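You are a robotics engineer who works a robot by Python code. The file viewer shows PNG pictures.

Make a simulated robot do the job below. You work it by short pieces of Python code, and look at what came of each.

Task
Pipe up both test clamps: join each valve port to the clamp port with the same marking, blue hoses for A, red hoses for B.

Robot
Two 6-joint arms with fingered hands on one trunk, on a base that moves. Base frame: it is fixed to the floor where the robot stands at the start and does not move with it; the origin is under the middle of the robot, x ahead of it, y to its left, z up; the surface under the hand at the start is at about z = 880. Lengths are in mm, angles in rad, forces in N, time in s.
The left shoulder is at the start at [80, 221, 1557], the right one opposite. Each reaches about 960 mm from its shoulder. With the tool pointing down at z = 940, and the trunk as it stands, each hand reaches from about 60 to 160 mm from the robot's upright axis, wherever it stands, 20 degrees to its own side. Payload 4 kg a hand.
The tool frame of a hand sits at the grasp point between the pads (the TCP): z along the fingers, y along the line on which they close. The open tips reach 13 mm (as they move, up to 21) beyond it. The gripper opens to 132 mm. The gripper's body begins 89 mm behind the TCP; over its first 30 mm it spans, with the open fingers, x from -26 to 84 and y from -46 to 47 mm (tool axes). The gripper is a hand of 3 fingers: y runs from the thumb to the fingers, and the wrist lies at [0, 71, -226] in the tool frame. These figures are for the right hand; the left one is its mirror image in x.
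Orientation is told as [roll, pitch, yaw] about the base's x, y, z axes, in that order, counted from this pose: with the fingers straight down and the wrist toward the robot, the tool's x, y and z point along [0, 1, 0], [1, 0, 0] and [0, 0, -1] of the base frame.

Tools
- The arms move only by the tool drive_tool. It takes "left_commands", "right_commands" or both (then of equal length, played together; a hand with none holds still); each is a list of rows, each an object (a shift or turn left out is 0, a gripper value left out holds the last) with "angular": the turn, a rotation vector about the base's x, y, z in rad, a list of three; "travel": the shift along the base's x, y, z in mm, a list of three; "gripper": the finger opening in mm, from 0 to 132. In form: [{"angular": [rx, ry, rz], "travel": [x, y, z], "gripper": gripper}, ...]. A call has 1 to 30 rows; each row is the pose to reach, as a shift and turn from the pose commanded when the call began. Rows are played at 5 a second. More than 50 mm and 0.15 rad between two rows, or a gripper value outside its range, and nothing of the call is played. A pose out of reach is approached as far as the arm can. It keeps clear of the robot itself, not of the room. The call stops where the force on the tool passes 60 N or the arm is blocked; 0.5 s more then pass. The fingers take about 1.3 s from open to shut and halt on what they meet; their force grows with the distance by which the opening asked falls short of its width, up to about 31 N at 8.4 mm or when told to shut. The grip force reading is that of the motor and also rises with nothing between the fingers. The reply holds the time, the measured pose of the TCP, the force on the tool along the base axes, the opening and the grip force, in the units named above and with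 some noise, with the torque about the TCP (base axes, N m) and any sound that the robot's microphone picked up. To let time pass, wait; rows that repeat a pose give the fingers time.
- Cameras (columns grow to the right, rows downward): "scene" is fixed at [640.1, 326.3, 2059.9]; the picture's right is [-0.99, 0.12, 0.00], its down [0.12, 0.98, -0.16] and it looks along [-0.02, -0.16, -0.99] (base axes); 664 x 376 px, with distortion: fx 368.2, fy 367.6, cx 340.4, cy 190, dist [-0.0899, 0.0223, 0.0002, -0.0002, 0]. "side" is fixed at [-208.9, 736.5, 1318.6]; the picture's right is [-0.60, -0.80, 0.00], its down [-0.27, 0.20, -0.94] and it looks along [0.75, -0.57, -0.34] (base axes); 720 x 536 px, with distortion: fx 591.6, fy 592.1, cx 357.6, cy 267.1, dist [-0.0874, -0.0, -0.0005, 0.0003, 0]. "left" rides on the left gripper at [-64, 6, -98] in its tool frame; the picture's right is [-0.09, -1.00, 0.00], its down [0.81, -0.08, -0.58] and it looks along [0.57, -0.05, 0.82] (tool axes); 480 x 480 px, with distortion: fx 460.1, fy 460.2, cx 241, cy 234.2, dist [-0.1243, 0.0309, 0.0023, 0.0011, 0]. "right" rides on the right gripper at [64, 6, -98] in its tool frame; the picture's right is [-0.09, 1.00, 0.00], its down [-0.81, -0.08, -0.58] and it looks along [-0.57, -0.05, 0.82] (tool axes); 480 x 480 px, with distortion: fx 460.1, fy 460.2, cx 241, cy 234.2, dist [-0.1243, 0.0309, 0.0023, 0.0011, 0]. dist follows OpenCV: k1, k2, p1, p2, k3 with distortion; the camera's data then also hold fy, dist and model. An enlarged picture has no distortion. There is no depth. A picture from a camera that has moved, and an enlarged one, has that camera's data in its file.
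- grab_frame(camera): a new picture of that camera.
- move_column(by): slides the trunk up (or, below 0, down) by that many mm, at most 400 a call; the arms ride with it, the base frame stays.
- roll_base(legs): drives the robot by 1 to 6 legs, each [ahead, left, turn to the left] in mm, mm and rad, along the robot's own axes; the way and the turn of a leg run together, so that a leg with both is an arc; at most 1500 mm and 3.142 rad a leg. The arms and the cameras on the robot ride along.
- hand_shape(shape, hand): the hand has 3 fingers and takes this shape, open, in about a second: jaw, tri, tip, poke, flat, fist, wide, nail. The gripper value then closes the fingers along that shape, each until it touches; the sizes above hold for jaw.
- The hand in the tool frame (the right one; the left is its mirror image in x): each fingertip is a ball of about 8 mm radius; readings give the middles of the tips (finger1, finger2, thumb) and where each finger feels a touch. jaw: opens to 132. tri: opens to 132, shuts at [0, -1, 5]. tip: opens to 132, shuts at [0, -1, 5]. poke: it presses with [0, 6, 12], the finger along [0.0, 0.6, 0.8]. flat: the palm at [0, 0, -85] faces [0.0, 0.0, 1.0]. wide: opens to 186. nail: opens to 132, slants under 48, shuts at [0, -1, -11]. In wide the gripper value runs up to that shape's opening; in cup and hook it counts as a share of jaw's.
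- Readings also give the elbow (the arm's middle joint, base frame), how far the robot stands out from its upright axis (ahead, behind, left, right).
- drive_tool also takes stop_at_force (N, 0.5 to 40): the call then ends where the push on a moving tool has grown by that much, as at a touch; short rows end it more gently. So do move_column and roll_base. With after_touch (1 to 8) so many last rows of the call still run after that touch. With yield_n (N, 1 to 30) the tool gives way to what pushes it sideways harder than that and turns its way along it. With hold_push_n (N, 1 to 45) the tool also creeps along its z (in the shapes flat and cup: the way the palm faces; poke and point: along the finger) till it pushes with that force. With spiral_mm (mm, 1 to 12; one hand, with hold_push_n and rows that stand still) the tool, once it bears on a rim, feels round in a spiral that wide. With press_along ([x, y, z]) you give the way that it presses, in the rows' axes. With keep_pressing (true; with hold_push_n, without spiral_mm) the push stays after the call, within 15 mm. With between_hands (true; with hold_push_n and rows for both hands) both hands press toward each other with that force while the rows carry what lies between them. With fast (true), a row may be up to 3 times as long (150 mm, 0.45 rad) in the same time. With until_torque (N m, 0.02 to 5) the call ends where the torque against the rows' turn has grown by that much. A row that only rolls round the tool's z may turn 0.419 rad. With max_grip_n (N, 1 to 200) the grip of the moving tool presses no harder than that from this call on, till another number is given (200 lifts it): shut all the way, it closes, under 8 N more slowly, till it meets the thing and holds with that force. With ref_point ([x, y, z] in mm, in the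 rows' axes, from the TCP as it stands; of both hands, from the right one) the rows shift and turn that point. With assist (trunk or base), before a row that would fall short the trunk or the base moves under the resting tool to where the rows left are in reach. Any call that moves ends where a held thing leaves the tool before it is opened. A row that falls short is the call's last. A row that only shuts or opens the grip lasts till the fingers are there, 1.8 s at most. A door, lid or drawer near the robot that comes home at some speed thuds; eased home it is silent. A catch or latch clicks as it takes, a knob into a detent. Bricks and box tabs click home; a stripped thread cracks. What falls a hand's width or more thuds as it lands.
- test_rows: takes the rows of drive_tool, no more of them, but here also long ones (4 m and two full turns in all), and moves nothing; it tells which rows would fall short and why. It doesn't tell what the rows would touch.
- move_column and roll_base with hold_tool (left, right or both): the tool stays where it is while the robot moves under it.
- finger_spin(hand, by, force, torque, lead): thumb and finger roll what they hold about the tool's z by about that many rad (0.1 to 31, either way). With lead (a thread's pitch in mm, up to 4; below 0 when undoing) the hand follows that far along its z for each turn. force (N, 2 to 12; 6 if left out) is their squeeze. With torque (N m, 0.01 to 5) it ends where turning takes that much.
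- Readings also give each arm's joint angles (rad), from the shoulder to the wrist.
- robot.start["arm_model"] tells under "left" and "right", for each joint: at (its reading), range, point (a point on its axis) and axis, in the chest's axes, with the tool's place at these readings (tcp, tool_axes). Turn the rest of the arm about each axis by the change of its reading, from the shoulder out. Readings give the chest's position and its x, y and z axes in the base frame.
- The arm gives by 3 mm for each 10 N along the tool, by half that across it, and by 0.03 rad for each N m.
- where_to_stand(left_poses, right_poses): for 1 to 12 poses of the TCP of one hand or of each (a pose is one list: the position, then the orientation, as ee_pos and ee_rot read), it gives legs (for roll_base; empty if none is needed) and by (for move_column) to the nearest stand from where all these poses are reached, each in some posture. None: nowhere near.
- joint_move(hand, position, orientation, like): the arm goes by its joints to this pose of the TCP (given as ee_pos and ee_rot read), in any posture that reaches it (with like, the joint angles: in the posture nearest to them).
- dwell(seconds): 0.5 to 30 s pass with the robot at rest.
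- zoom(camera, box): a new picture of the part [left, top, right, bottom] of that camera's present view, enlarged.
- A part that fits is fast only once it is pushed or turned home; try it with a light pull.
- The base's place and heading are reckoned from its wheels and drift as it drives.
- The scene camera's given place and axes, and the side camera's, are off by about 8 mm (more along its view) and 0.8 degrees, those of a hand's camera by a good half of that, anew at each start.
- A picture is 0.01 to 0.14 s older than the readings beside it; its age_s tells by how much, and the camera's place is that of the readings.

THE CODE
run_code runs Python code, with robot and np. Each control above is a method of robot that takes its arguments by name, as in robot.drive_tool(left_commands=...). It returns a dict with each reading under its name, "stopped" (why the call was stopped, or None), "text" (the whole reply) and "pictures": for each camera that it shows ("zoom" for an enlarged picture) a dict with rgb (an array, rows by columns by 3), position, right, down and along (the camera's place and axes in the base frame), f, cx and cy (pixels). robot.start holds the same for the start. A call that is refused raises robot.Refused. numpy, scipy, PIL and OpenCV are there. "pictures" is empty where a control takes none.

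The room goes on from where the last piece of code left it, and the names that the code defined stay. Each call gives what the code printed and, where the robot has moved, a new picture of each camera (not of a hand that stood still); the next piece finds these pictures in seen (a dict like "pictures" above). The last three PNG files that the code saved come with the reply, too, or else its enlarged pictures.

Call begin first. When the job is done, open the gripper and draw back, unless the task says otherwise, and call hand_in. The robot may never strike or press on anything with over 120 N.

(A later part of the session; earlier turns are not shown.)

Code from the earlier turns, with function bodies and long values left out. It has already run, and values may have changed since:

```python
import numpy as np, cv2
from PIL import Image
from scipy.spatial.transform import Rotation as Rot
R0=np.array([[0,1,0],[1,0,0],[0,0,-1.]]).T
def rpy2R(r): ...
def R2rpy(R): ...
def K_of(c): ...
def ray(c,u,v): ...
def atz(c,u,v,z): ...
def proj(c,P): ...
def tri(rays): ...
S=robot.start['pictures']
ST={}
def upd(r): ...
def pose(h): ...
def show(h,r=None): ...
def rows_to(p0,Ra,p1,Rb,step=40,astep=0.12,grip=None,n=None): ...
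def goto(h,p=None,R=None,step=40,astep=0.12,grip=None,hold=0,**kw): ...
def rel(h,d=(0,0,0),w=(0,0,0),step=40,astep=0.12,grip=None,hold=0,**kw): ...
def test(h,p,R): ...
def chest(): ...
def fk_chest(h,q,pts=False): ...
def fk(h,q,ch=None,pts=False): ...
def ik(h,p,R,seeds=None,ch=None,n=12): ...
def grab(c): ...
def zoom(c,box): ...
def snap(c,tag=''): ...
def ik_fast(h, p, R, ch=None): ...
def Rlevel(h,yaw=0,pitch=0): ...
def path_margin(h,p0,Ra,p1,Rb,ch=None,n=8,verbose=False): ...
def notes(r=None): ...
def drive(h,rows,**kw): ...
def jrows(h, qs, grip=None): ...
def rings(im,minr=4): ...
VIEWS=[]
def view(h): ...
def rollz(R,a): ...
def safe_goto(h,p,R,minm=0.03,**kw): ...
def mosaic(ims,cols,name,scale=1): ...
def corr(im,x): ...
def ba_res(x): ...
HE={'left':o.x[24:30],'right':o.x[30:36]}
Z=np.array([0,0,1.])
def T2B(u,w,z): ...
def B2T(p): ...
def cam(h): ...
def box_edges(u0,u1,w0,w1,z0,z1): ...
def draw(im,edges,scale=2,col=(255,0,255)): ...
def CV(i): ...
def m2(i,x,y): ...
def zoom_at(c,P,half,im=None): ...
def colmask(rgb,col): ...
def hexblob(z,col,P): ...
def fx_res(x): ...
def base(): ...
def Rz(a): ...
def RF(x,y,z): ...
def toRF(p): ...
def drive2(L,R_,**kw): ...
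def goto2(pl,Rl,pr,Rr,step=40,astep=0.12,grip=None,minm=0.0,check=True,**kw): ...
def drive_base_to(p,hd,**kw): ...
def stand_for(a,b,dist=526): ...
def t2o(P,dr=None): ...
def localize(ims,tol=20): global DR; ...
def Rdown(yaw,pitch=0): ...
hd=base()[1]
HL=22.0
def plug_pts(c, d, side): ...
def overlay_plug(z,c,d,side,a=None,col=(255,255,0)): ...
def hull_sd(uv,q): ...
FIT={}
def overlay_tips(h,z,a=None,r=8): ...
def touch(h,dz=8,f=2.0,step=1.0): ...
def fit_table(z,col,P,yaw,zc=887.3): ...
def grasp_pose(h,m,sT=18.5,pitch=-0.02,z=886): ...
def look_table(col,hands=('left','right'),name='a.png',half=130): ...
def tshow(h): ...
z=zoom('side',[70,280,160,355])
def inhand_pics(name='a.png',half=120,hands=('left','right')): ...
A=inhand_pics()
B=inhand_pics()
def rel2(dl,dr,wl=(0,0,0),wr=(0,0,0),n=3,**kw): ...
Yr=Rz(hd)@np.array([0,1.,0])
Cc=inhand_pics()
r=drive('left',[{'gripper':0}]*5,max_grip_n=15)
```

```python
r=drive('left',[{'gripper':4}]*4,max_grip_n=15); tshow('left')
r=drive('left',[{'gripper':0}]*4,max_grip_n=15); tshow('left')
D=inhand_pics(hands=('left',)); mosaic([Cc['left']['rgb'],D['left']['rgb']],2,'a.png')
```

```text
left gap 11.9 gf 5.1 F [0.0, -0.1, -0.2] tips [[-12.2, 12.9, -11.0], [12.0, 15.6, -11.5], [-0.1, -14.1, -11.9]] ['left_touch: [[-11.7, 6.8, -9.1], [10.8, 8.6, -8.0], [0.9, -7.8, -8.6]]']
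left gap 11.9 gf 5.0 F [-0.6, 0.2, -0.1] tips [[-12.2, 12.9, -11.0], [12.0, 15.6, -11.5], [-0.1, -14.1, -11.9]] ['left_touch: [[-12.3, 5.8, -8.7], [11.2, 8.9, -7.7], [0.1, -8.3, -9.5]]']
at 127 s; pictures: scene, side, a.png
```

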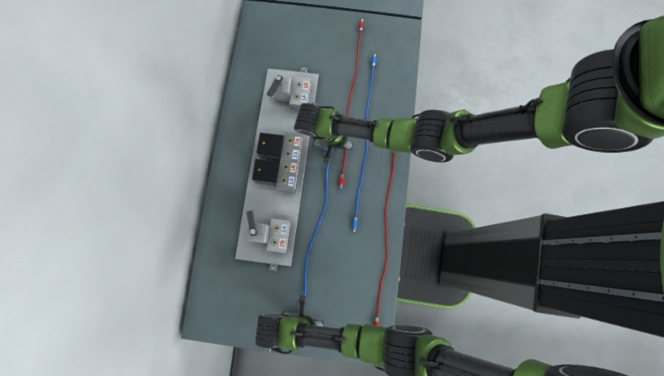

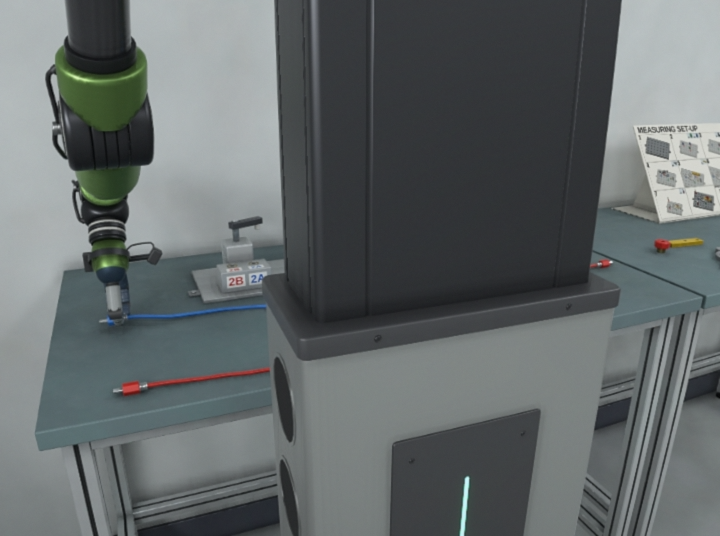

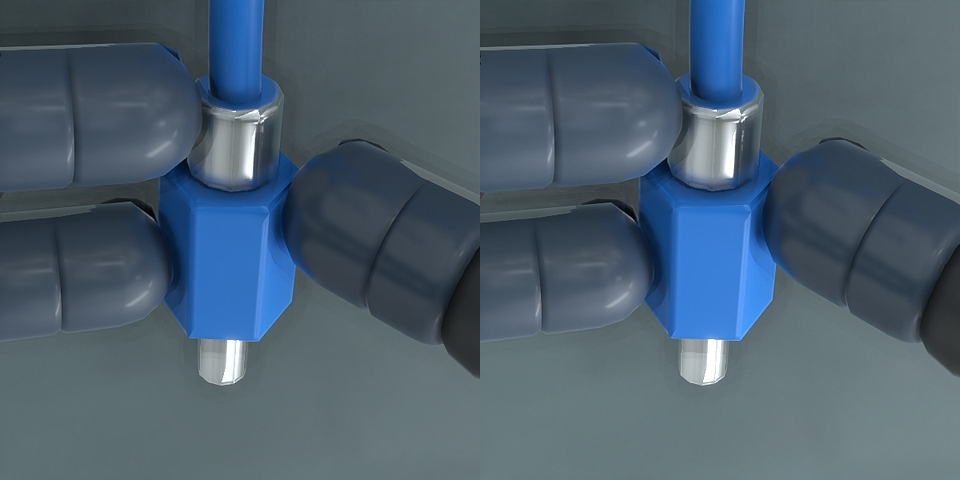

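```python
rel2(-Z*9+Yr*2,-Z*9-Yr*2,wl=0.04*Yr,wr=0.04*Yr)
for h in ('left','right'): touch(h,dz=6,f=1.5)
r=drive('left',[{'gripper':26}]*3); tshow('left')
r=drive('left',[{'gripper':0}]*6,max_grip_n=200); tshow('left'); show('left')
D=inhand_pics(hands=('left',)); mosaic([Cc['left']['rgb'],D['left']['rgb']],2,'a.png')
```

```text
> stopped in row 4 (left hand): the force on the tool changed by as much as was asked; the commanded pose now lies on the row's line, as far along as the tool got
STOPPED stopped in row 4 (left hand): the force on the tool changed by as much as was asked; the commanded pose now lies on the row's line, as far along as the tool got
left pos [777.6 520.6 880.4] rot [-0.002, -0.021, -0.296] F [-0.4, -1.0, 0.1] T [0.01, -0.03, 0.01] gap 11.6 gf 4.8 stopped None
  > stopped in row 3 (right hand): the force on the tool changed by as much as was asked; the commanded pose now lies on the row's line, as far along as the tool got
STOPPED stopped in row 3 (right hand): the force on the tool changed by as much as was asked; the commanded pose now lies on the row's line, as far along as the tool got
right pos [614.2 -14.6 880. ] rot [0.003, -0.022, -0.289] F [0.1, -0.1, 0.4] T [-0.03, 0.02, 0.02] gap 11.5 gf 5.0 stopped None
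left gap 26.1 gf 0.0 F [-0.1, -0.5, 0.1] tips [[-12.3, 20.8, -11.1], [11.7, 20.6, -10.9], [-0.6, -22.7, -11.2]] []
left gap 10.0 gf 5.1 F [0.5, -0.6, 2.3] tips [[-11.8, 12.6, -10.9], [12.2, 14.1, -10.4], [-0.5, -14.0, -12.9]] ['left_touch: [[-12.5, 6.8, -8.8], [11.5, 9.0, -7.0], [0.5, -8.0, -8.6]]']
left pos [777.5 520.8 880.9] rot [-0.002, -0.021, -0.296] F [0.5, -0.6, 2.3] T [0.04, -0.01, -0.02] gap 10.0 gf 5.1 stopped None
at 135 s; pictures: scene, right, left, side, a.png
```

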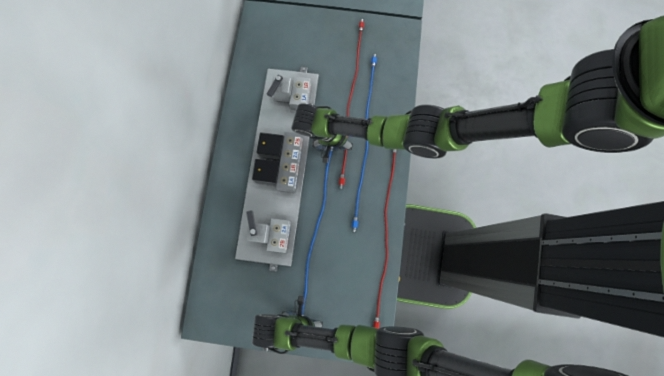

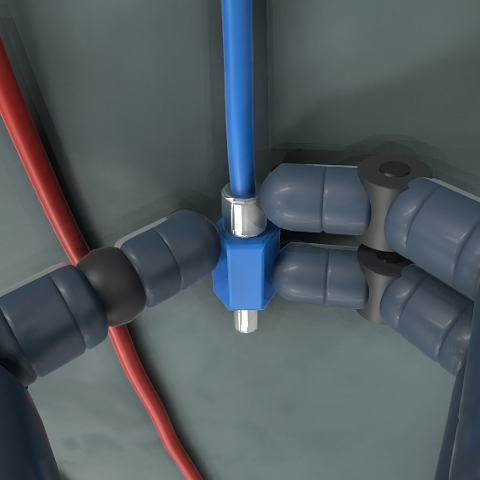

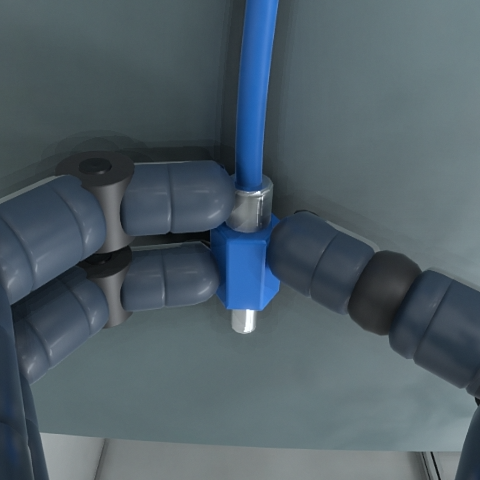

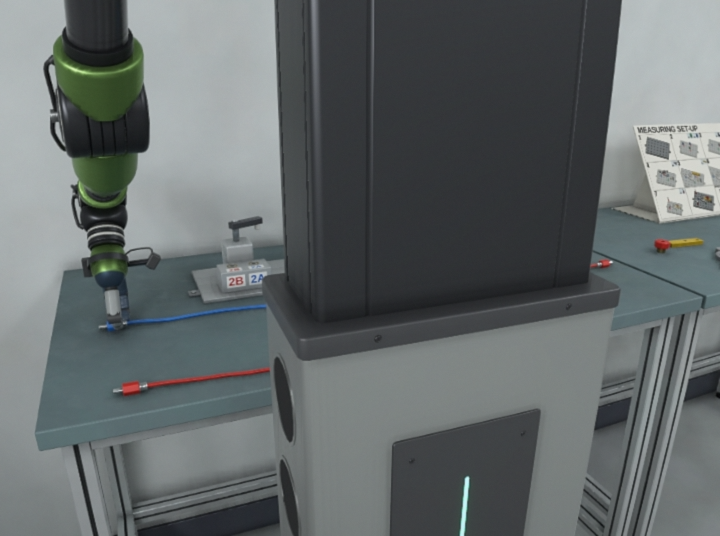

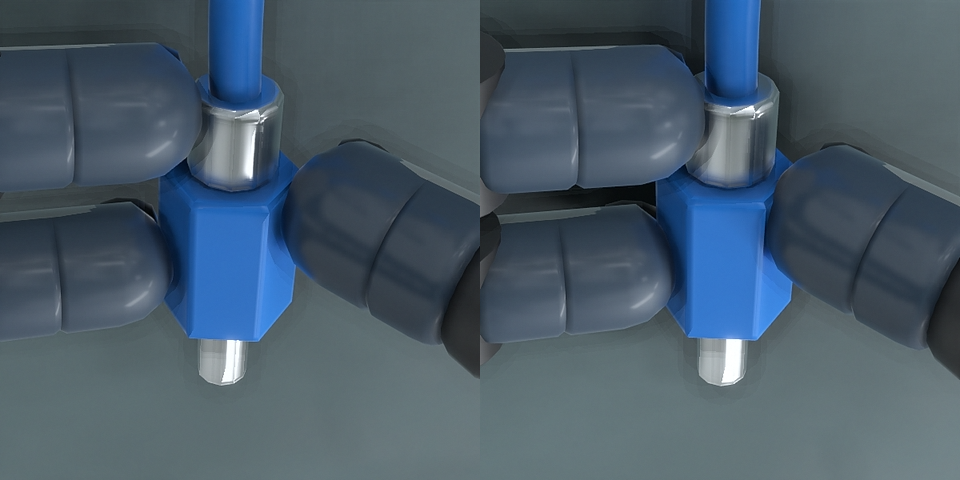

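```python
drive('left',[{'gripper':32}]*3)
upd(robot.dwell(seconds=0.5))
FIT['left']=(np.array([778.9,528.6,887.3]),np.array([np.cos(1.275),np.sin(1.275),0]),None)
look_table('b',hands=('left',))
def up_path(h,zs=((903,-0.1),(930,-0.22))):
    p,R=pose(h)
    for z_,pt in zs: goto(h,(p[0],p[1],z_),Rdown(hd,pt))
up_path('left')
upd(robot.hand_shape(shape='jaw',hand='left')); rel('left',grip=34)
def grasp_pose(h,m,sT=18.0,pitch=-0.01,z=886,tz=6):
    c_,d,_=m; p=c_+d*(HL/2-sT); yaw=np.arctan2(d[1],d[0])+(-np.pi/2 if h=='left' else np.pi/2)
    R=Rdown(yaw,pitch); p=p-R@np.array([0,-0.6,tz]); p[2]=z
    return p,R
p,R=grasp_pose('left',FIT['left'],z=900,pitch=-0.03)
goto('left',p+[0,0,12],Rdown(hd,-0.12)); goto('left',p,R,step=5,stop_at_force=4); upd(robot.dwell(seconds=0.5))
look_table('b',hands=('left',))
p,R=grasp_pose('left',FIT['left'],z=898,pitch=0.0); goto('left',p,R,step=2,stop_at_force=3)
touch('left'); tshow('left'); print(ST['left_joint angles'])
look_table('b',hands=('left',))
```

```text
left [778.76 527.47   1.33   0.57] 0.37 in tool [ 6.65 -0.46 -7.24] [ 1.   -0.06 -0.01]
left [778.84 528.18   1.33   0.81] 0.4 in tool [ 9.22 -0.02 13.06] [1.   0.   0.01]
  > stopped in row 5 (left hand): the force on the tool changed by as much as was asked; the commanded pose now lies on the row's line, as far along as the tool got
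STOPPED stopped in row 5 (left hand): the force on the tool changed by as much as was asked; the commanded pose now lies on the row's line, as far along as the tool got
left pos [778.6 521.9 895.2] rot [0.001, -0.002, -0.237] F [0.3, 0.5, 0.2] T [-0.03, -0.01, 0.03] gap 34.6 gf 0.1 stopped None
left gap 34.6 gf 0.1 F [0.3, 0.5, 0.2] tips [[-12.3, 25.3, 4.9], [11.7, 23.1, 4.6], [0.6, -26.0, 3.0]] ['left_touch: [-, -, [-1.9, -29.3, 15.2]]']
[0.119, 0.464, 0.0, 0.787, -0.045, -1.946, -0.063]
left [777.89 527.39   1.33   0.6 ] 0.41 in tool [ 5.17 -2.    7.9 ] [1. 0. 0.]
at 148 s; pictures: scene, left, side, a.png
```

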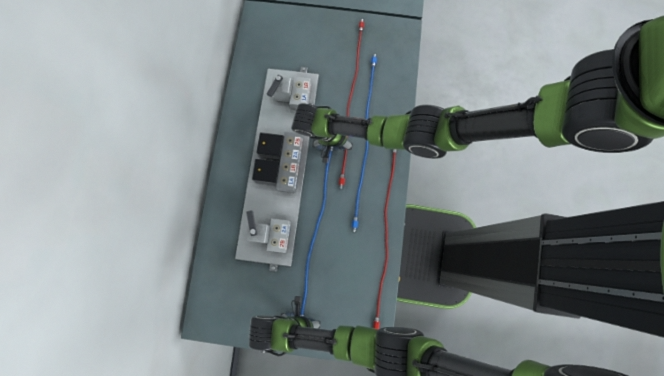

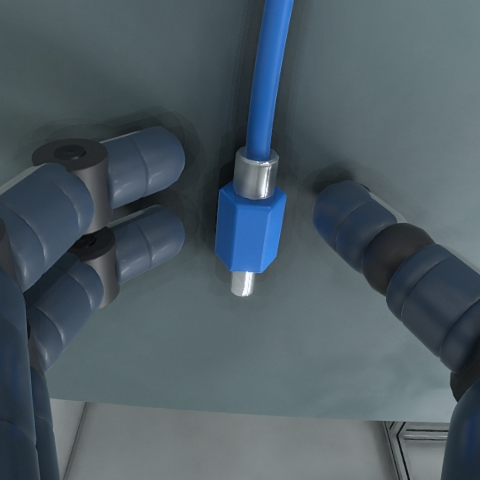

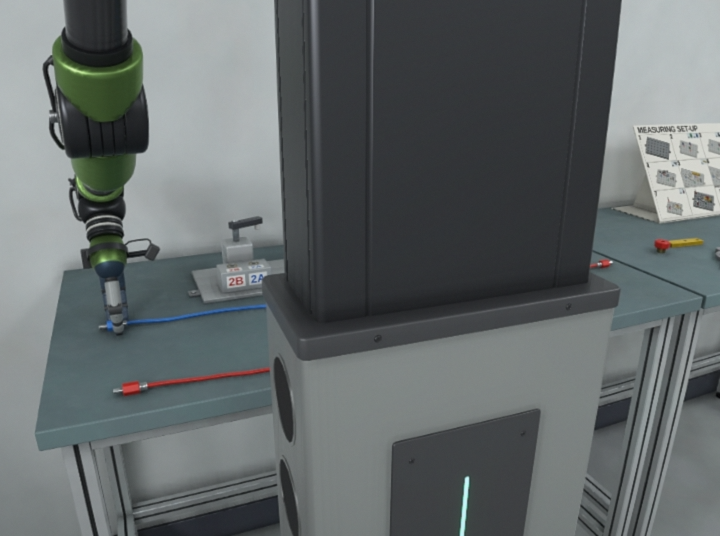

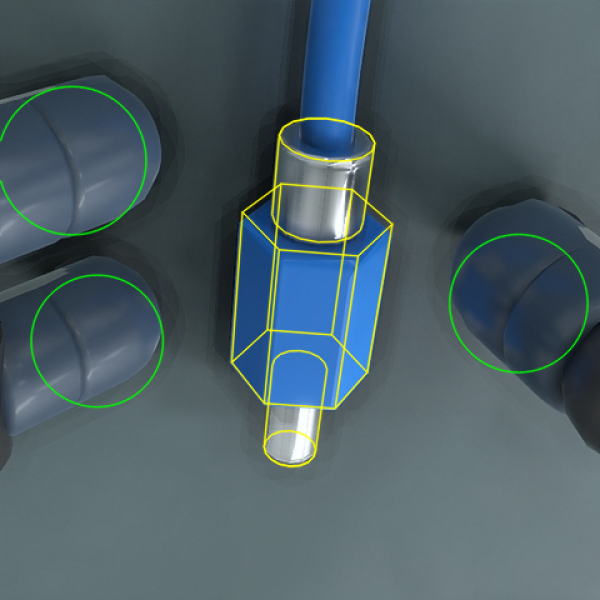

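```python
r=drive('left',[{'gripper':0}]*6,max_grip_n=200,hold_push_n=3); tshow('left'); show('left')
D=inhand_pics(hands=('left',))
p,R=pose('left'); goto('left',p+[0,0,8],Rdown(R2rpy(R)[2],-0.03),step=3); upd(robot.dwell(seconds=1)); tshow('left')
E_=inhand_pics(hands=('left',))
mosaic([D['left']['rgb'],E_['left']['rgb']],2,'a.png')
```

```text
left gap 12.4 gf 5.1 F [-1.1, 0.4, 4.5] tips [[-12.0, 12.5, 4.4], [12.2, 16.6, 4.8], [-0.2, -14.3, 3.8]] ['left_touch: [[-10.9, 6.5, 7.4], [11.9, 10.5, 6.9], [-0.4, -8.5, 7.2]]']
left pos [779.1 521.6 895.6] rot [0.001, -0.003, -0.237] F [-1.1, 0.4, 4.5] T [0.01, 0.03, -0.02] gap 12.4 gf 5.1 stopped None
left gap 12.3 gf 4.7 F [-0.3, 0.1, -0.2] tips [[-12.0, 12.5, 4.4], [12.2, 16.6, 4.8], [-0.2, -14.3, 3.8]] ['left_touch: [[-11.1, 5.7, 7.3], [11.5, 9.9, 7.9], [-0.2, -8.4, 6.5]]']
at 153 s; pictures: scene, left, side, a.png
```

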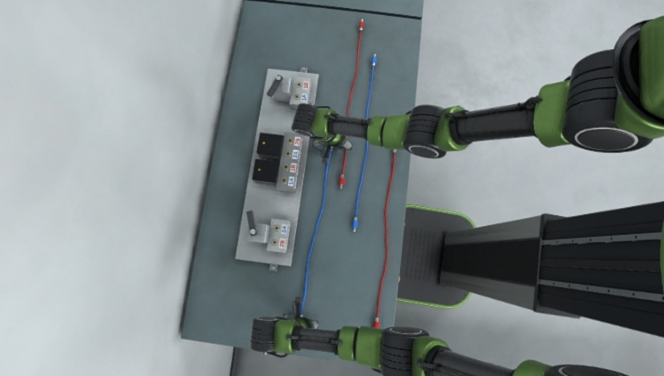

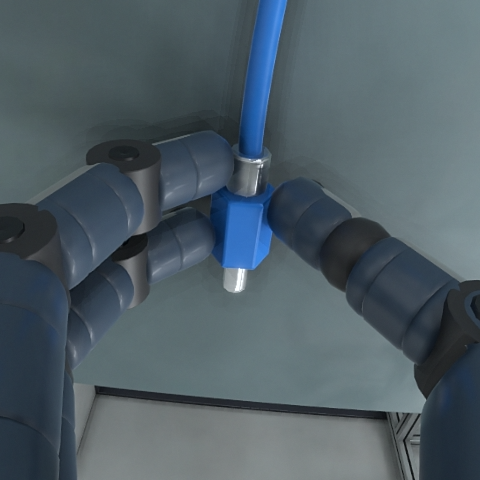

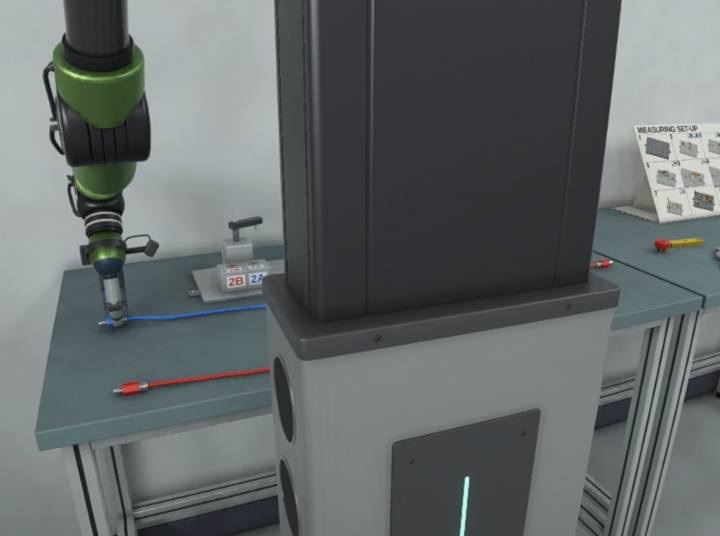

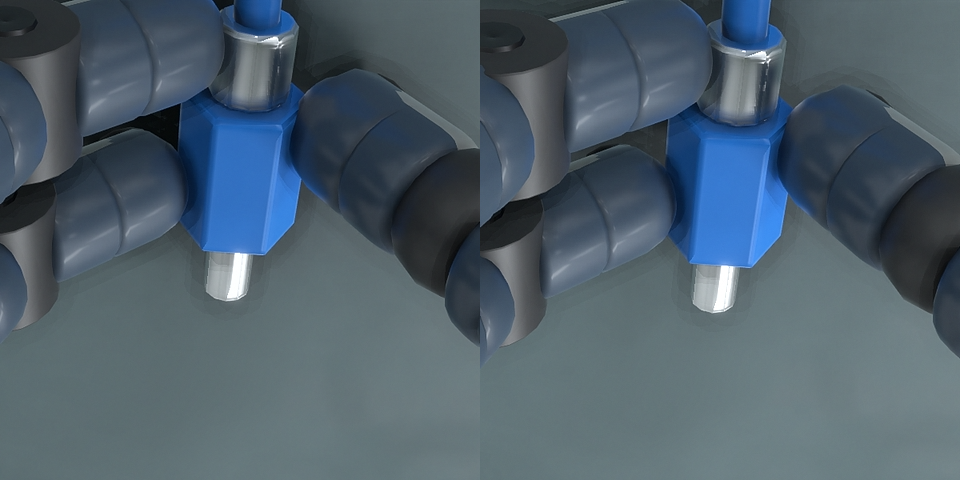

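```python
def Rarch(h,th,ph,yaw):
    s=1 if h=='right' else -1
    return Rz(yaw)@Rot.from_rotvec([s*th,0,0]).as_matrix()@Rot.from_rotvec([0,ph,0]).as_matrix()@R0
print(np.abs(Rarch('left',np.pi/2,-np.pi/2,0.2)-Rlevel('left',0.2)).max(),np.abs(Rarch('right',np.pi/2,-np.pi/2,0.2)-Rlevel('right',0.2)).max())
WP=[(521,279,905,0,-0.13),(521,277,935,0.05,-0.28),(525,272,990,0.2,-0.6),(530,262,1040,0.45,-0.95),(535,235,1060,0.8,-1.25),(540,195,1060,1.2,-1.45),(540,150,1060,np.pi/2,-np.pi/2)]
for x,y,z,th,ph in WP:
    print([ (np.round(s[0][0],2),round(s[0][1],2)) if s else None for s in [ik_fast('right',RF(x,-y,z),Rarch('right',th,ph,hd))]])
def arch_step(i,dz=0):
    x,y,z,th,ph=WP[i]
    P={}
    for h,s in (('left',1),('right',-1)):
        R=Rarch(h,th,ph,hd); off=np.array([0,0,8 if ST[h+'_shape']=='jaw' else -8.5])
        P[h]=(RF(x,s*y,z+dz)-R@off,R)
    r=goto2(*P['left'],*P['right'],step=15,astep=0.08,minm=-0.03); 
    print(i,ST['left_finger_gap'],ST['right_finger_gap'],ST['left_contact_force'],ST['right_contact_force'])
    return r
print(toRF(pose('left')[0]),toRF(pose('right')[0]))
for i in range(3):
    if arch_step(i) is None: break
```

```text
2.220446049250313e-16 2.498001805406602e-16
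[(array([ 0.13,  0.34,  0.  ,  1.03, -0.08, -1.93, -0.14]), 0.07)]
[(array([ 0.16,  0.21,  0.  ,  1.31, -0.02, -1.94, -0.18]), 0.06)]
[(array([ 0.26,  0.03,  0.  ,  1.66,  0.17, -1.83, -0.24]), 0.18)]
[(array([ 0.39, -0.12,  0.  ,  1.81,  0.51, -1.61, -0.3 ]), 0.4)]
[(array([ 0.42, -0.23,  0.  ,  1.75,  0.92, -1.31, -0.34]), 0.7)]
[(array([ 0.28, -0.28,  0.  ,  1.61,  1.4 , -1.02, -0.38]), 0.87)]
[(array([ 0.02, -0.29,  0.  ,  1.51,  1.94, -0.79, -0.51]), 0.86)]
[524.07 283.44 903.  ] [ 523.58 -278.24  880.7 ]
0 12.3 11.6 [0.2, -0.3, -0.3] [0.0, 0.4, -0.3]
1 12.3 11.4 [0.7, -0.1, -0.6] [-0.6, 0.0, -0.2]
  > heard: thud
  > stopped in row 5 (right hand): the held thing left the tool; the commanded pose is now the measured one
STOPPED stopped in row 5 (right hand): the held thing left the tool; the commanded pose is now the measured one
2 12.0 0.3 [0.6, 0.8, -0.8] [0.3, -0.6, 0.2]
at 157 s; pictures: scene, right, left, side
```

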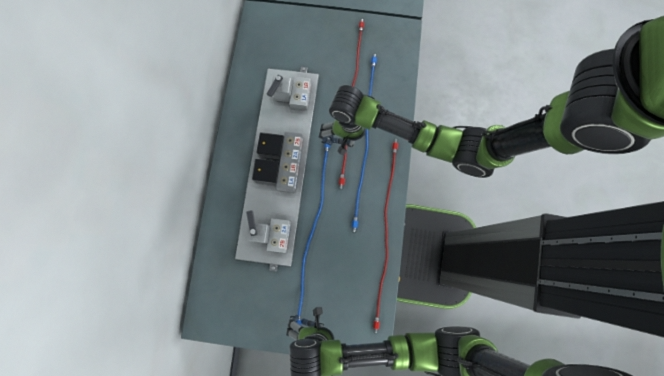

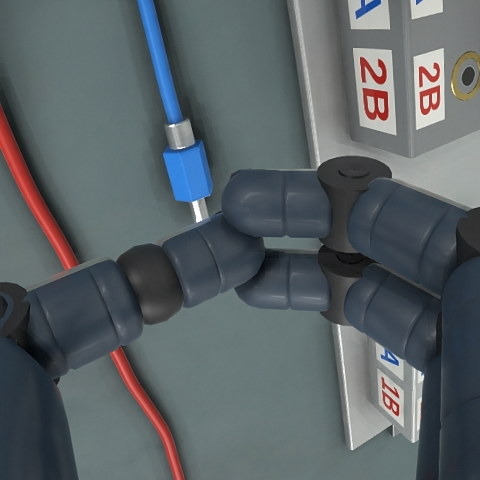

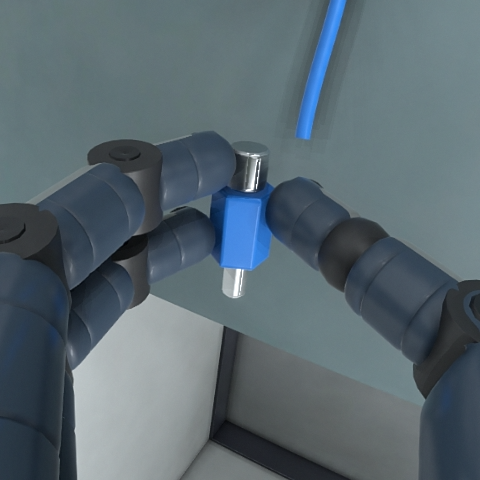

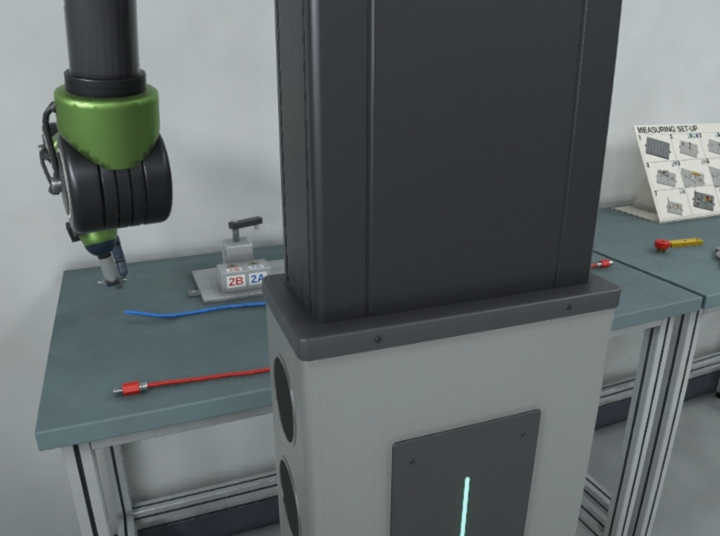

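```python
print(ST['text'])
upd(robot.dwell(seconds=1.0)); print(ST['text'])
a=zoom('left',[180,80,360,260]); b=zoom('side',[80,250,190,332]); c_=zoom('scene',[270,290,340,330])
Image.fromarray(a['rgb']).save('a.png');Image.fromarray(b['rgb']).save('b.png');Image.fromarray(c_['rgb']).save('c.png')
```

```text
clock: 156.5
left_ee_pos: [771.9, 513.1, 977.3]
left_ee_rot: [-0.168, -0.481, -0.211]
left_contact_force: [0.6, 0.8, -0.8]
left_wrist_torque: [0.04, 0.01, 0.03]
left_finger_gap: 12.0
left_grip_force: 5.0
left_shape: jaw
left_fingertips: [[-12.0, 12.5, 4.4], [12.2, 16.6, 4.8], [-0.2, -14.3, 3.8]]
left_touch: [[-10.8, 5.6, 6.6], [12.3, 10.5, 7.8], [0.2, -7.0, 7.6]]
left_joint angles: [0.208, 0.059, 0.0, 1.613, 0.106, -1.909, -0.195]
left_elbow: [396.8, 590.1, 1211.8]
right_ee_pos: [620.7, -13.0, 964.0]
right_ee_rot: [0.161, -0.479, -0.382]
right_contact_force: [0.3, -0.6, 0.2]
right_wrist_torque: [-0.02, -0.01, -0.01]
right_finger_gap: 0.3
right_grip_force: 8.2
right_shape: nail
right_fingertips: [[11.9, 6.2, -9.8], [-11.9, 7.8, -10.8], [-1.0, -9.7, -11.9]]
right_joint angles: [0.22, 0.086, 0.0, 1.545, 0.099, -1.866, -0.206]
right_elbow: [267.9, 141.0, 1213.4]
left joints allow a turn about the tool's z of: [2.618, -3.142]
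right joints allow a turn about the tool's z of: [3.142, -2.618]
trunk travel left (down, up): [-836.0, 4.0]
robot x, y, heading: [195.1, 401.7, -0.293]
stands out: [565.0, 290.0, 354.0, 362.0]
chest position: [199.2, 406.4, 1583.0]
chest axes: [[0.9572, -0.2895, -0.0019], [0.2895, 0.9572, 0.0], [0.0018, -0.0005, 1.0]]
heard: thud
stopped in row 5 (right hand): the held thing left the tool; the commanded pose is now the measured one
clock: 159.9
left_ee_pos: [771.7, 513.3, 977.3]
left_ee_rot: [-0.168, -0.473, -0.213]
left_contact_force: [0.4, -0.2, -0.4]
left_mean force: [-0.03, 0.0, -0.16]
left_wrist_torque: [0.02, 0.01, 0.0]
left_finger_gap: 0.2
left_grip_force: 31.5
left_shape: jaw
left_fingertips: [[-12.0, -0.8, 2.3], [11.9, 0.8, 2.3], [0.2, 1.8, 0.0]]
left_joint angles: [0.208, 0.059, 0.0, 1.614, 0.105, -1.913, -0.194]
left_elbow: [396.8, 590.1, 1211.8]
right_ee_pos: [620.7, -13.0, 964.1]
right_ee_rot: [0.16, -0.475, -0.381]
right_contact_force: [-0.2, -0.3, -0.9]
right_mean force: [-0.05, -0.09, 0.01]
right_wrist_torque: [0.0, 0.01, 0.01]
right_finger_gap: 0.3
right_grip_force: 20.5
right_shape: nail
right_fingertips: [[12.0, 3.2, -11.1], [-12.4, 3.5, -12.1], [0.2, -3.0, -13.4]]
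right_joint angles: [0.22, 0.086, 0.0, 1.545, 0.096, -1.868, -0.204]
right_elbow: [267.9, 141.0, 1213.4]
trunk travel left (down, up): [-836.0, 4.0]
robot x, y, heading: [195.3, 401.6, -0.293]
stands out: [563.0, 290.0, 354.0, 361.0]
chest position: [199.5, 406.3, 1583.0]
chest axes: [[0.9572, -0.2895, -0.002], [0.2895, 0.9572, 0.0], [0.0019, -0.0006, 1.0]]
at 162 s; pictures: scene, left, side, a.png, b.png, c.png
```

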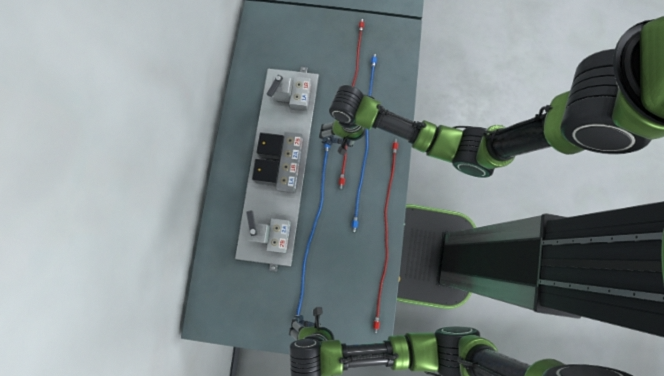

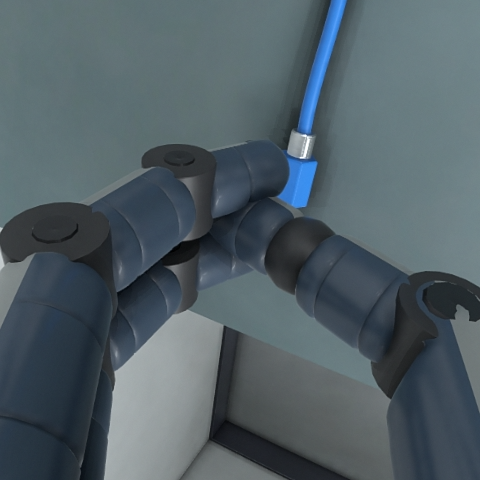

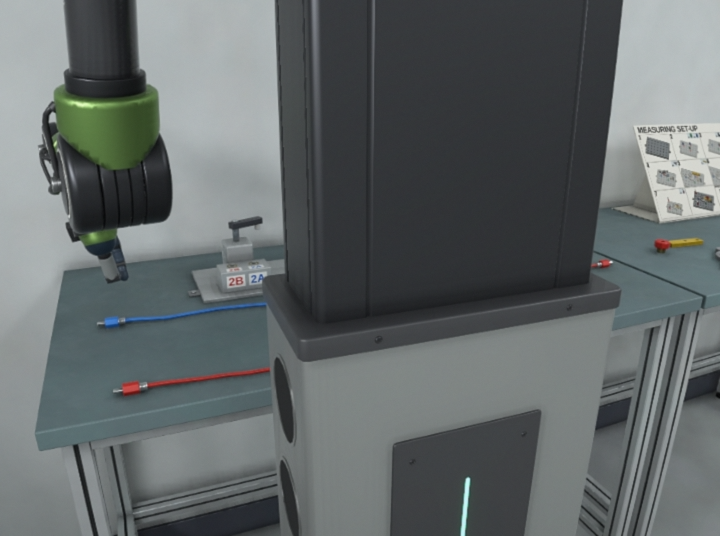

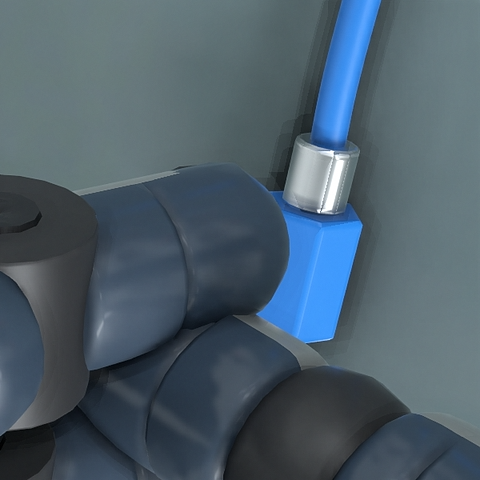

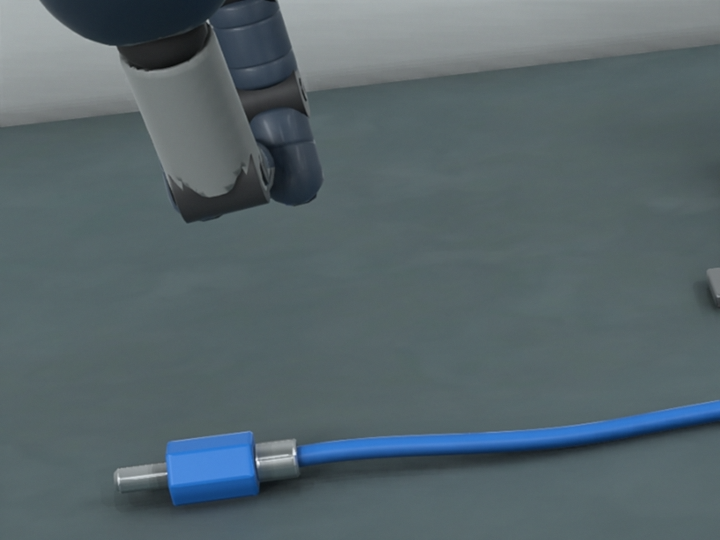

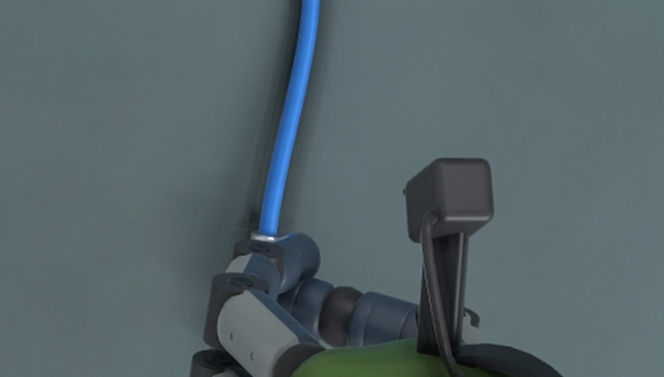

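```python
for h in ['left','right']: upd(robot.hand_shape(shape='jaw',hand=h))
goto2(RF(535,285,935),Rdown(hd,-0.25),RF(535,-275,935),Rdown(hd,-0.25),grip=70)
upd(robot.dwell(seconds=0.5))
FIT['left']=(RF(535,290,887.3),Rz(hd)@np.array([0,1.,0]),None); FIT['right']=(RF(540,-280,887.3),Rz(hd)@np.array([0,-1.,0]),None)
look_table('b',half=110)
for h in FIT: print(toRF(FIT[h][0]),Rz(-hd)@FIT[h][1])
```

```text
left [794.5  527.48   1.27   1.76] 0.46 in tool [ 6.45 -8.96 45.56] [1.   0.01 0.01]
right [628.46 -24.63  -1.83   1.24] 0.39 in tool [-9.63 -9.4  45.24] [-1.    0.03  0.  ]
[537.31 293.58 887.3 ] [0.01 1.   0.  ]
[ 537.81 -282.95  887.3 ] [ 0.03 -1.    0.  ]
at 169 s; pictures: scene, right, left, side, a.png
```

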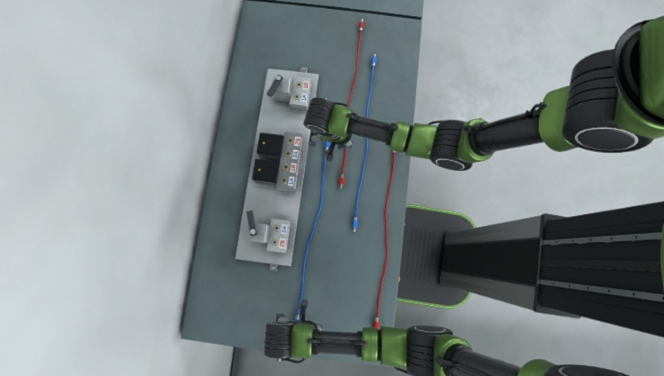

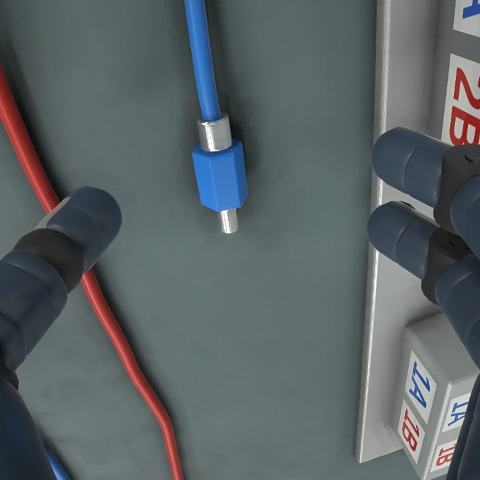

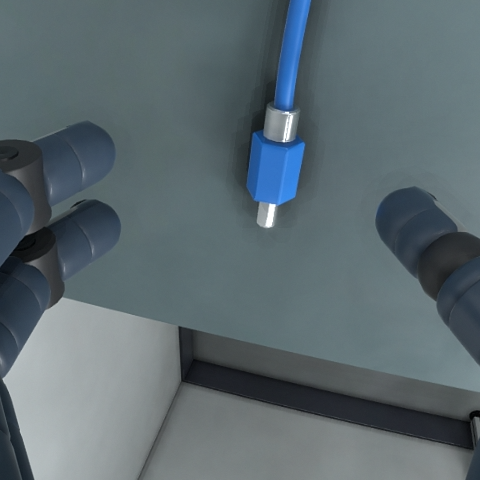

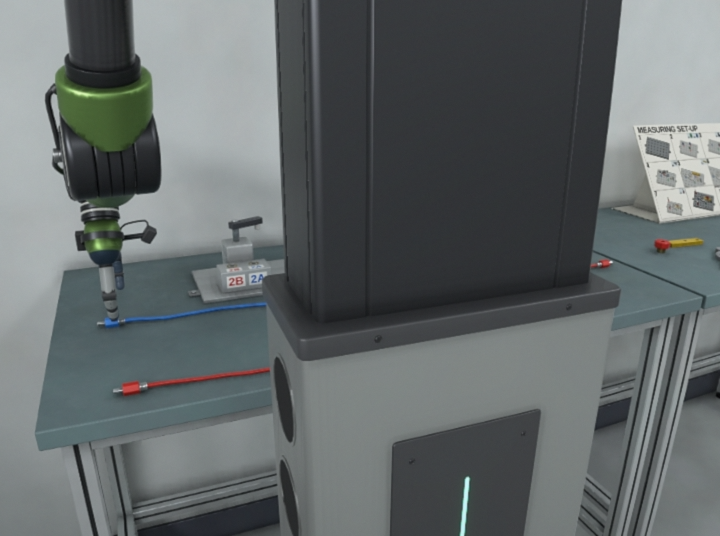

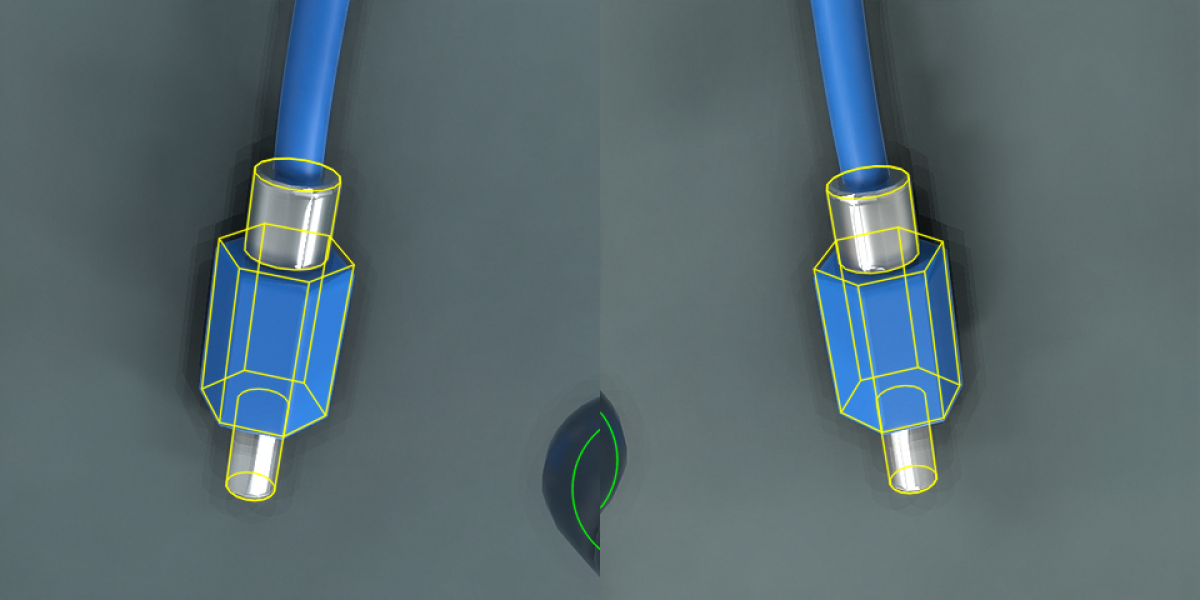

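```python
CT={}
for h in ['left','right']:
    ps=[];Rs=[]
    for v in VIEWS:
        if v['cam']!=h: continue
        p,R=v['pose']; im=v['im']; ps.append(R.T@(im['position']-p)); Rs.append(R.T@np.stack([im['right'],im['down'],im['along']],1))
    B=Rot.from_matrix(np.array(Rs)).mean().as_matrix(); print(h,np.mean(ps,0),np.std(ps,0))
    CT[h]=corr(dict(position=np.mean(ps,0),right=B[:,0],down=B[:,1],along=B[:,2],f=460.1,fy=460.2,cx=241.,cy=234.2,dist=S[h]['dist']),HE[h])
def tcam(h,ctr=(0,0,6),half=120):
    u,v=proj(CT[h],np.array(ctr,float))[0]; u=np.clip(u,half,480-half); v=np.clip(v,half,480-half)
    z=dict(zoom(h,[u-half,v-half,u+half,v+half]))
    for k in ('position','right','down','along'): z[k]=CT[h][k]
    return z
def t2w(h,z):
    p,R=pose(h); d=dict(z); d['position']=p+R@z['position']
    for k in ('right','down','along'): d[k]=R@z[k]
    return d
def look_table(col,hands=('left','right'),name='a.png',half=120):
    ims=[]
    for h in hands:
        p,R=pose(h); z=t2w(h,tcam(h,R.T@(FIT[h][0]-p),half))
        m,x,e=fit_table(z,col,FIT[h][0],np.arctan2(FIT[h][1][1],FIT[h][1][0]))
        print(h,x,round(e,2),'in tool',R.T@(m[0]-p),R.T@m[1])
        ims+=[overlay_tips(h,z,overlay_plug(z,*m))]; FIT[h]=m
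    mosaic(ims,len(ims),name,1.25)
def settle(): upd(robot.dwell(seconds=0.5))
def straddle(col,sT=17.5,pitch=-0.015,hands=('left','right')):
    def mv(P,**kw):
        if len(hands)==2: return goto2(*P['left'],*P['right'],minm=-0.03,**kw)
        return goto(hands[0],*P[hands[0]],**kw)
    G={h:grasp_pose(h,FIT[h],sT,pitch=-0.13,z=913) for h in hands}; mv(G,grip=34)
    G={h:grasp_pose(h,FIT[h],sT,pitch=pitch-0.02,z=901) for h in hands}; mv(G,step=5,stop_at_force=4); settle()
    look_table(col,hands)
    G={h:grasp_pose(h,FIT[h],sT,pitch=pitch,z=899) for h in hands}; mv(G,step=2,stop_at_force=3); settle()
    for h in hands:
        p,R=pose(h); e=G[h][0]-p
        rel(h,(e[0],e[1],-7),step=1,stop_at_force=2); settle(); show(h)
    look_table(col,hands)
straddle('b')
print(ST['left_joint angles'],ST['right_joint angles'])
```

```text
left [-64.24   6.05 -98.16] [0.93 0.66 0.59]
right [ 63.97   5.49 -97.33] [0.79 0.85 0.72]
left [793.82 526.21   1.27   0.56] 0.43 in tool [ 5.87 -3.08 12.41] [1. 0. 0.]
right [627.71 -22.58  -1.82   0.39] 0.4 in tool [-4.86 -3.03 12.83] [-1.    0.01  0.  ]
  > stopped in row 8 (left hand): the force on the tool changed by as much as was asked; the commanded pose now lies on the row's line, as far along as the tool got
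STOPPED stopped in row 8 (left hand): the force on the tool changed by as much as was asked; the commanded pose now lies on the row's line, as far along as the tool got
left pos [791.9 522.1 895.3] rot [-0.003, -0.015, -0.299] F [0.0, -0.3, 0.0] T [-0.01, 0.01, -0.01] gap 35.3 gf 0.1 stopped None
  > stopped in row 8 (right hand): the force on the tool changed by as much as was asked; the commanded pose now lies on the row's line, as far along as the tool got
STOPPED stopped in row 8 (right hand): the force on the tool changed by as much as was asked; the commanded pose now lies on the row's line, as far along as the tool got
right pos [630.2 -18.1 895.3] rot [0.004, -0.018, -0.261] F [0.2, -0.4, 0.4] T [-0.01, 0.02, -0.01] gap 34.3 gf 0.0 stopped None
left [793.   526.21   1.27   0.74] 0.45 in tool [ 5.27 -0.79  7.97] [ 1.  0. -0.]
right [627.63 -24.35  -1.83   1.08] 0.39 in tool [-6.73 -1.01  7.96] [-1.  0. -0.]
[0.119, 0.51, 0.0, 0.719, -0.08, -1.904, -0.124] [0.11, 0.508, 0.0, 0.721, -0.093, -1.901, -0.147]
at 180 s; pictures: scene, right, left, side, a.png
```

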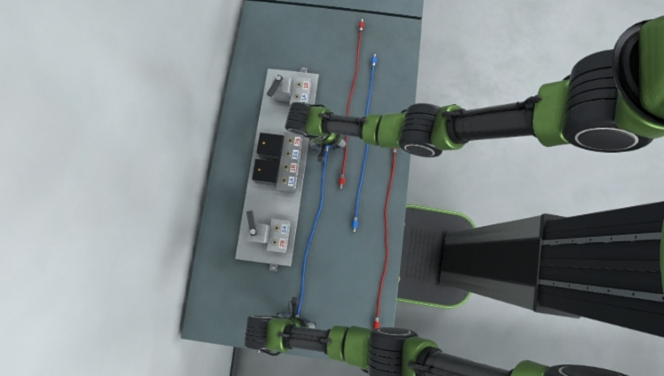

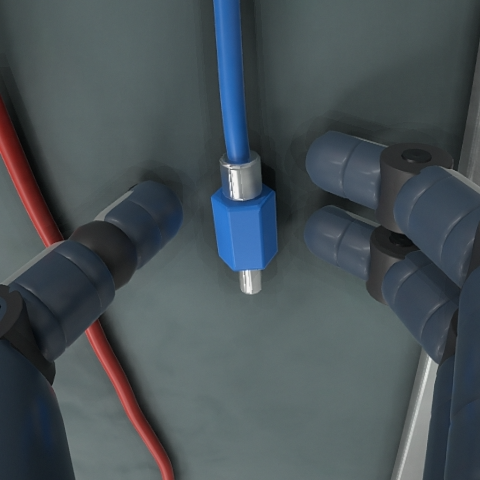

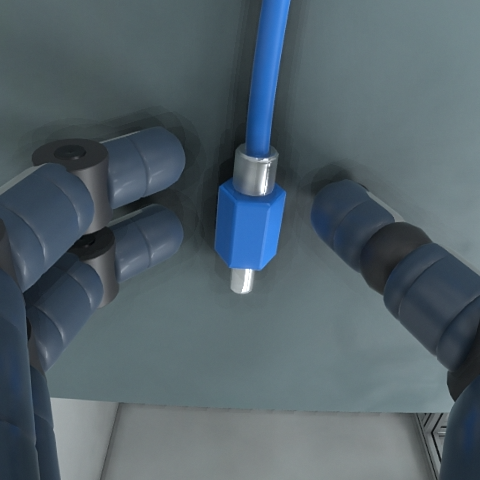

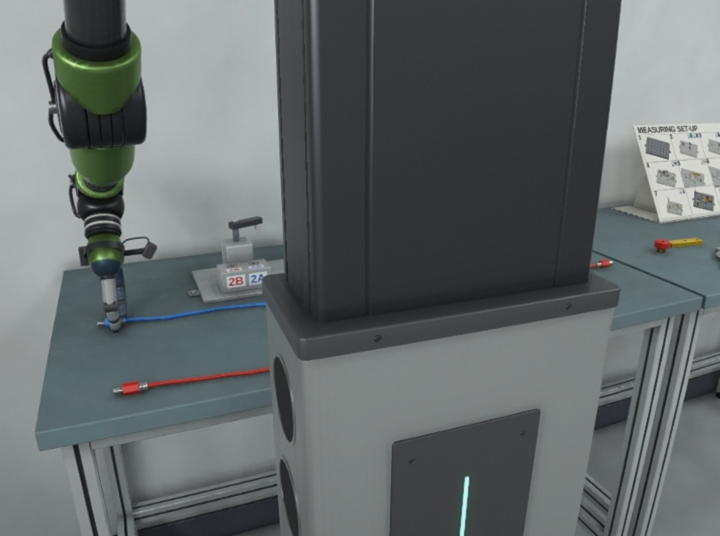

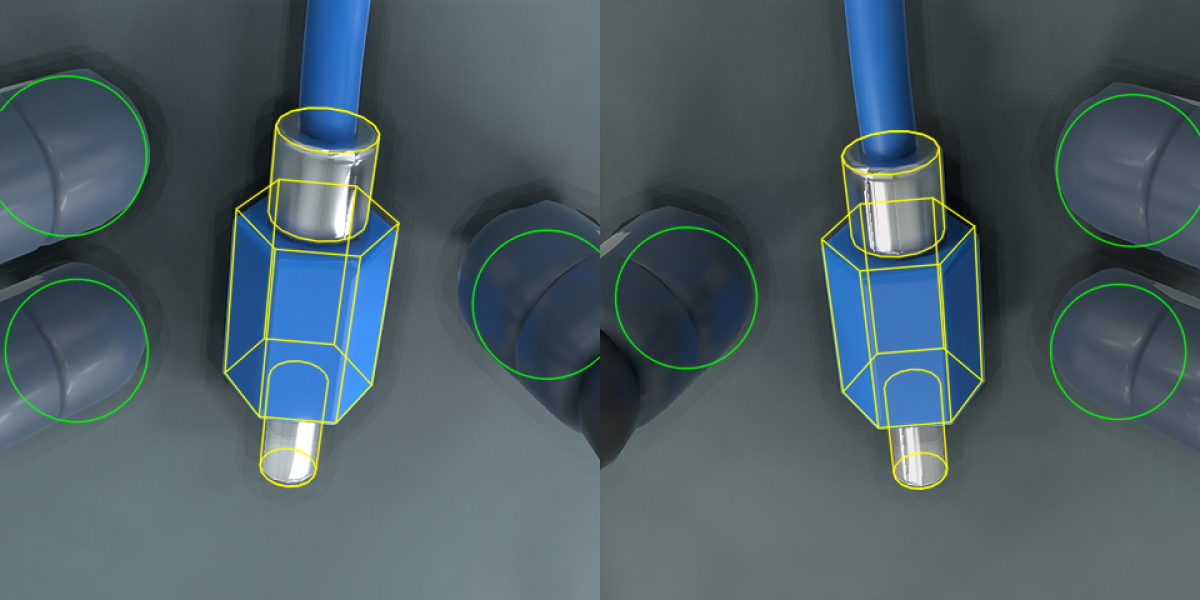

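```python
def roll_plug(h,dph,dz,n=4,pt=(0,0,7.5)):
    p,R=pose(h); ax=R[:,0]; c_=R@np.array(pt,float)
    rows=[]
    for i in range(1,n+1):
        w=ax*dph*i/n; t=c_-Rot.from_rotvec(w).apply(c_)+Z*dz*min(1,1.3*i/n)
        rows.append({'travel':t.tolist(),'angular':w.tolist()})
    return drive(h,rows)
drive('left',[{'gripper':0}]*5,hold_push_n=3); tshow('left')
imsL=[tcam('left')['rgb']]; imsR=[tcam('right')['rgb']]
for dph,dz in ((-0.2,8),(-0.17,3),(-0.17,3)):
    r=roll_plug('left',dph,dz); settle(); show('left')
    imsL.append(tcam('left')['rgb']); imsR.append(tcam('right')['rgb'])
    if ST['left_finger_gap']<8: break
mosaic(imsL+imsR,len(imsL),'a.png',0.8)
```

```text
left gap 10.2 gf 5.3 F [-1.0, 0.7, 4.0] tips [[-12.2, 13.6, 4.6], [10.9, 15.8, 5.3], [-0.5, -13.0, 4.1]] ['left_touch: [[-12.4, 6.8, 6.7], [11.5, 10.6, 7.8], [0.0, -7.2, 7.8]]']
left pos [790.3 521.7 902.7] rot [0.002, -0.216, -0.301] F [-0.8, 0.3, 0.1] T [0.01, -0.03, -0.01] gap 9.5 gf 5.4 stopped None
left pos [789.5 521.6 905. ] rot [0.001, -0.386, -0.299] F [0.8, 0.5, 0.0] T [0.0, 0.01, 0.02] gap 9.5 gf 4.9 stopped None
left pos [788.8 523.1 908. ] rot [-0.003, -0.551, -0.298] F [0.9, 0.0, 0.2] T [-0.01, 0.0, -0.01] gap 9.5 gf 5.2 stopped None
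at 189 s; pictures: scene, left, side, a.png
```

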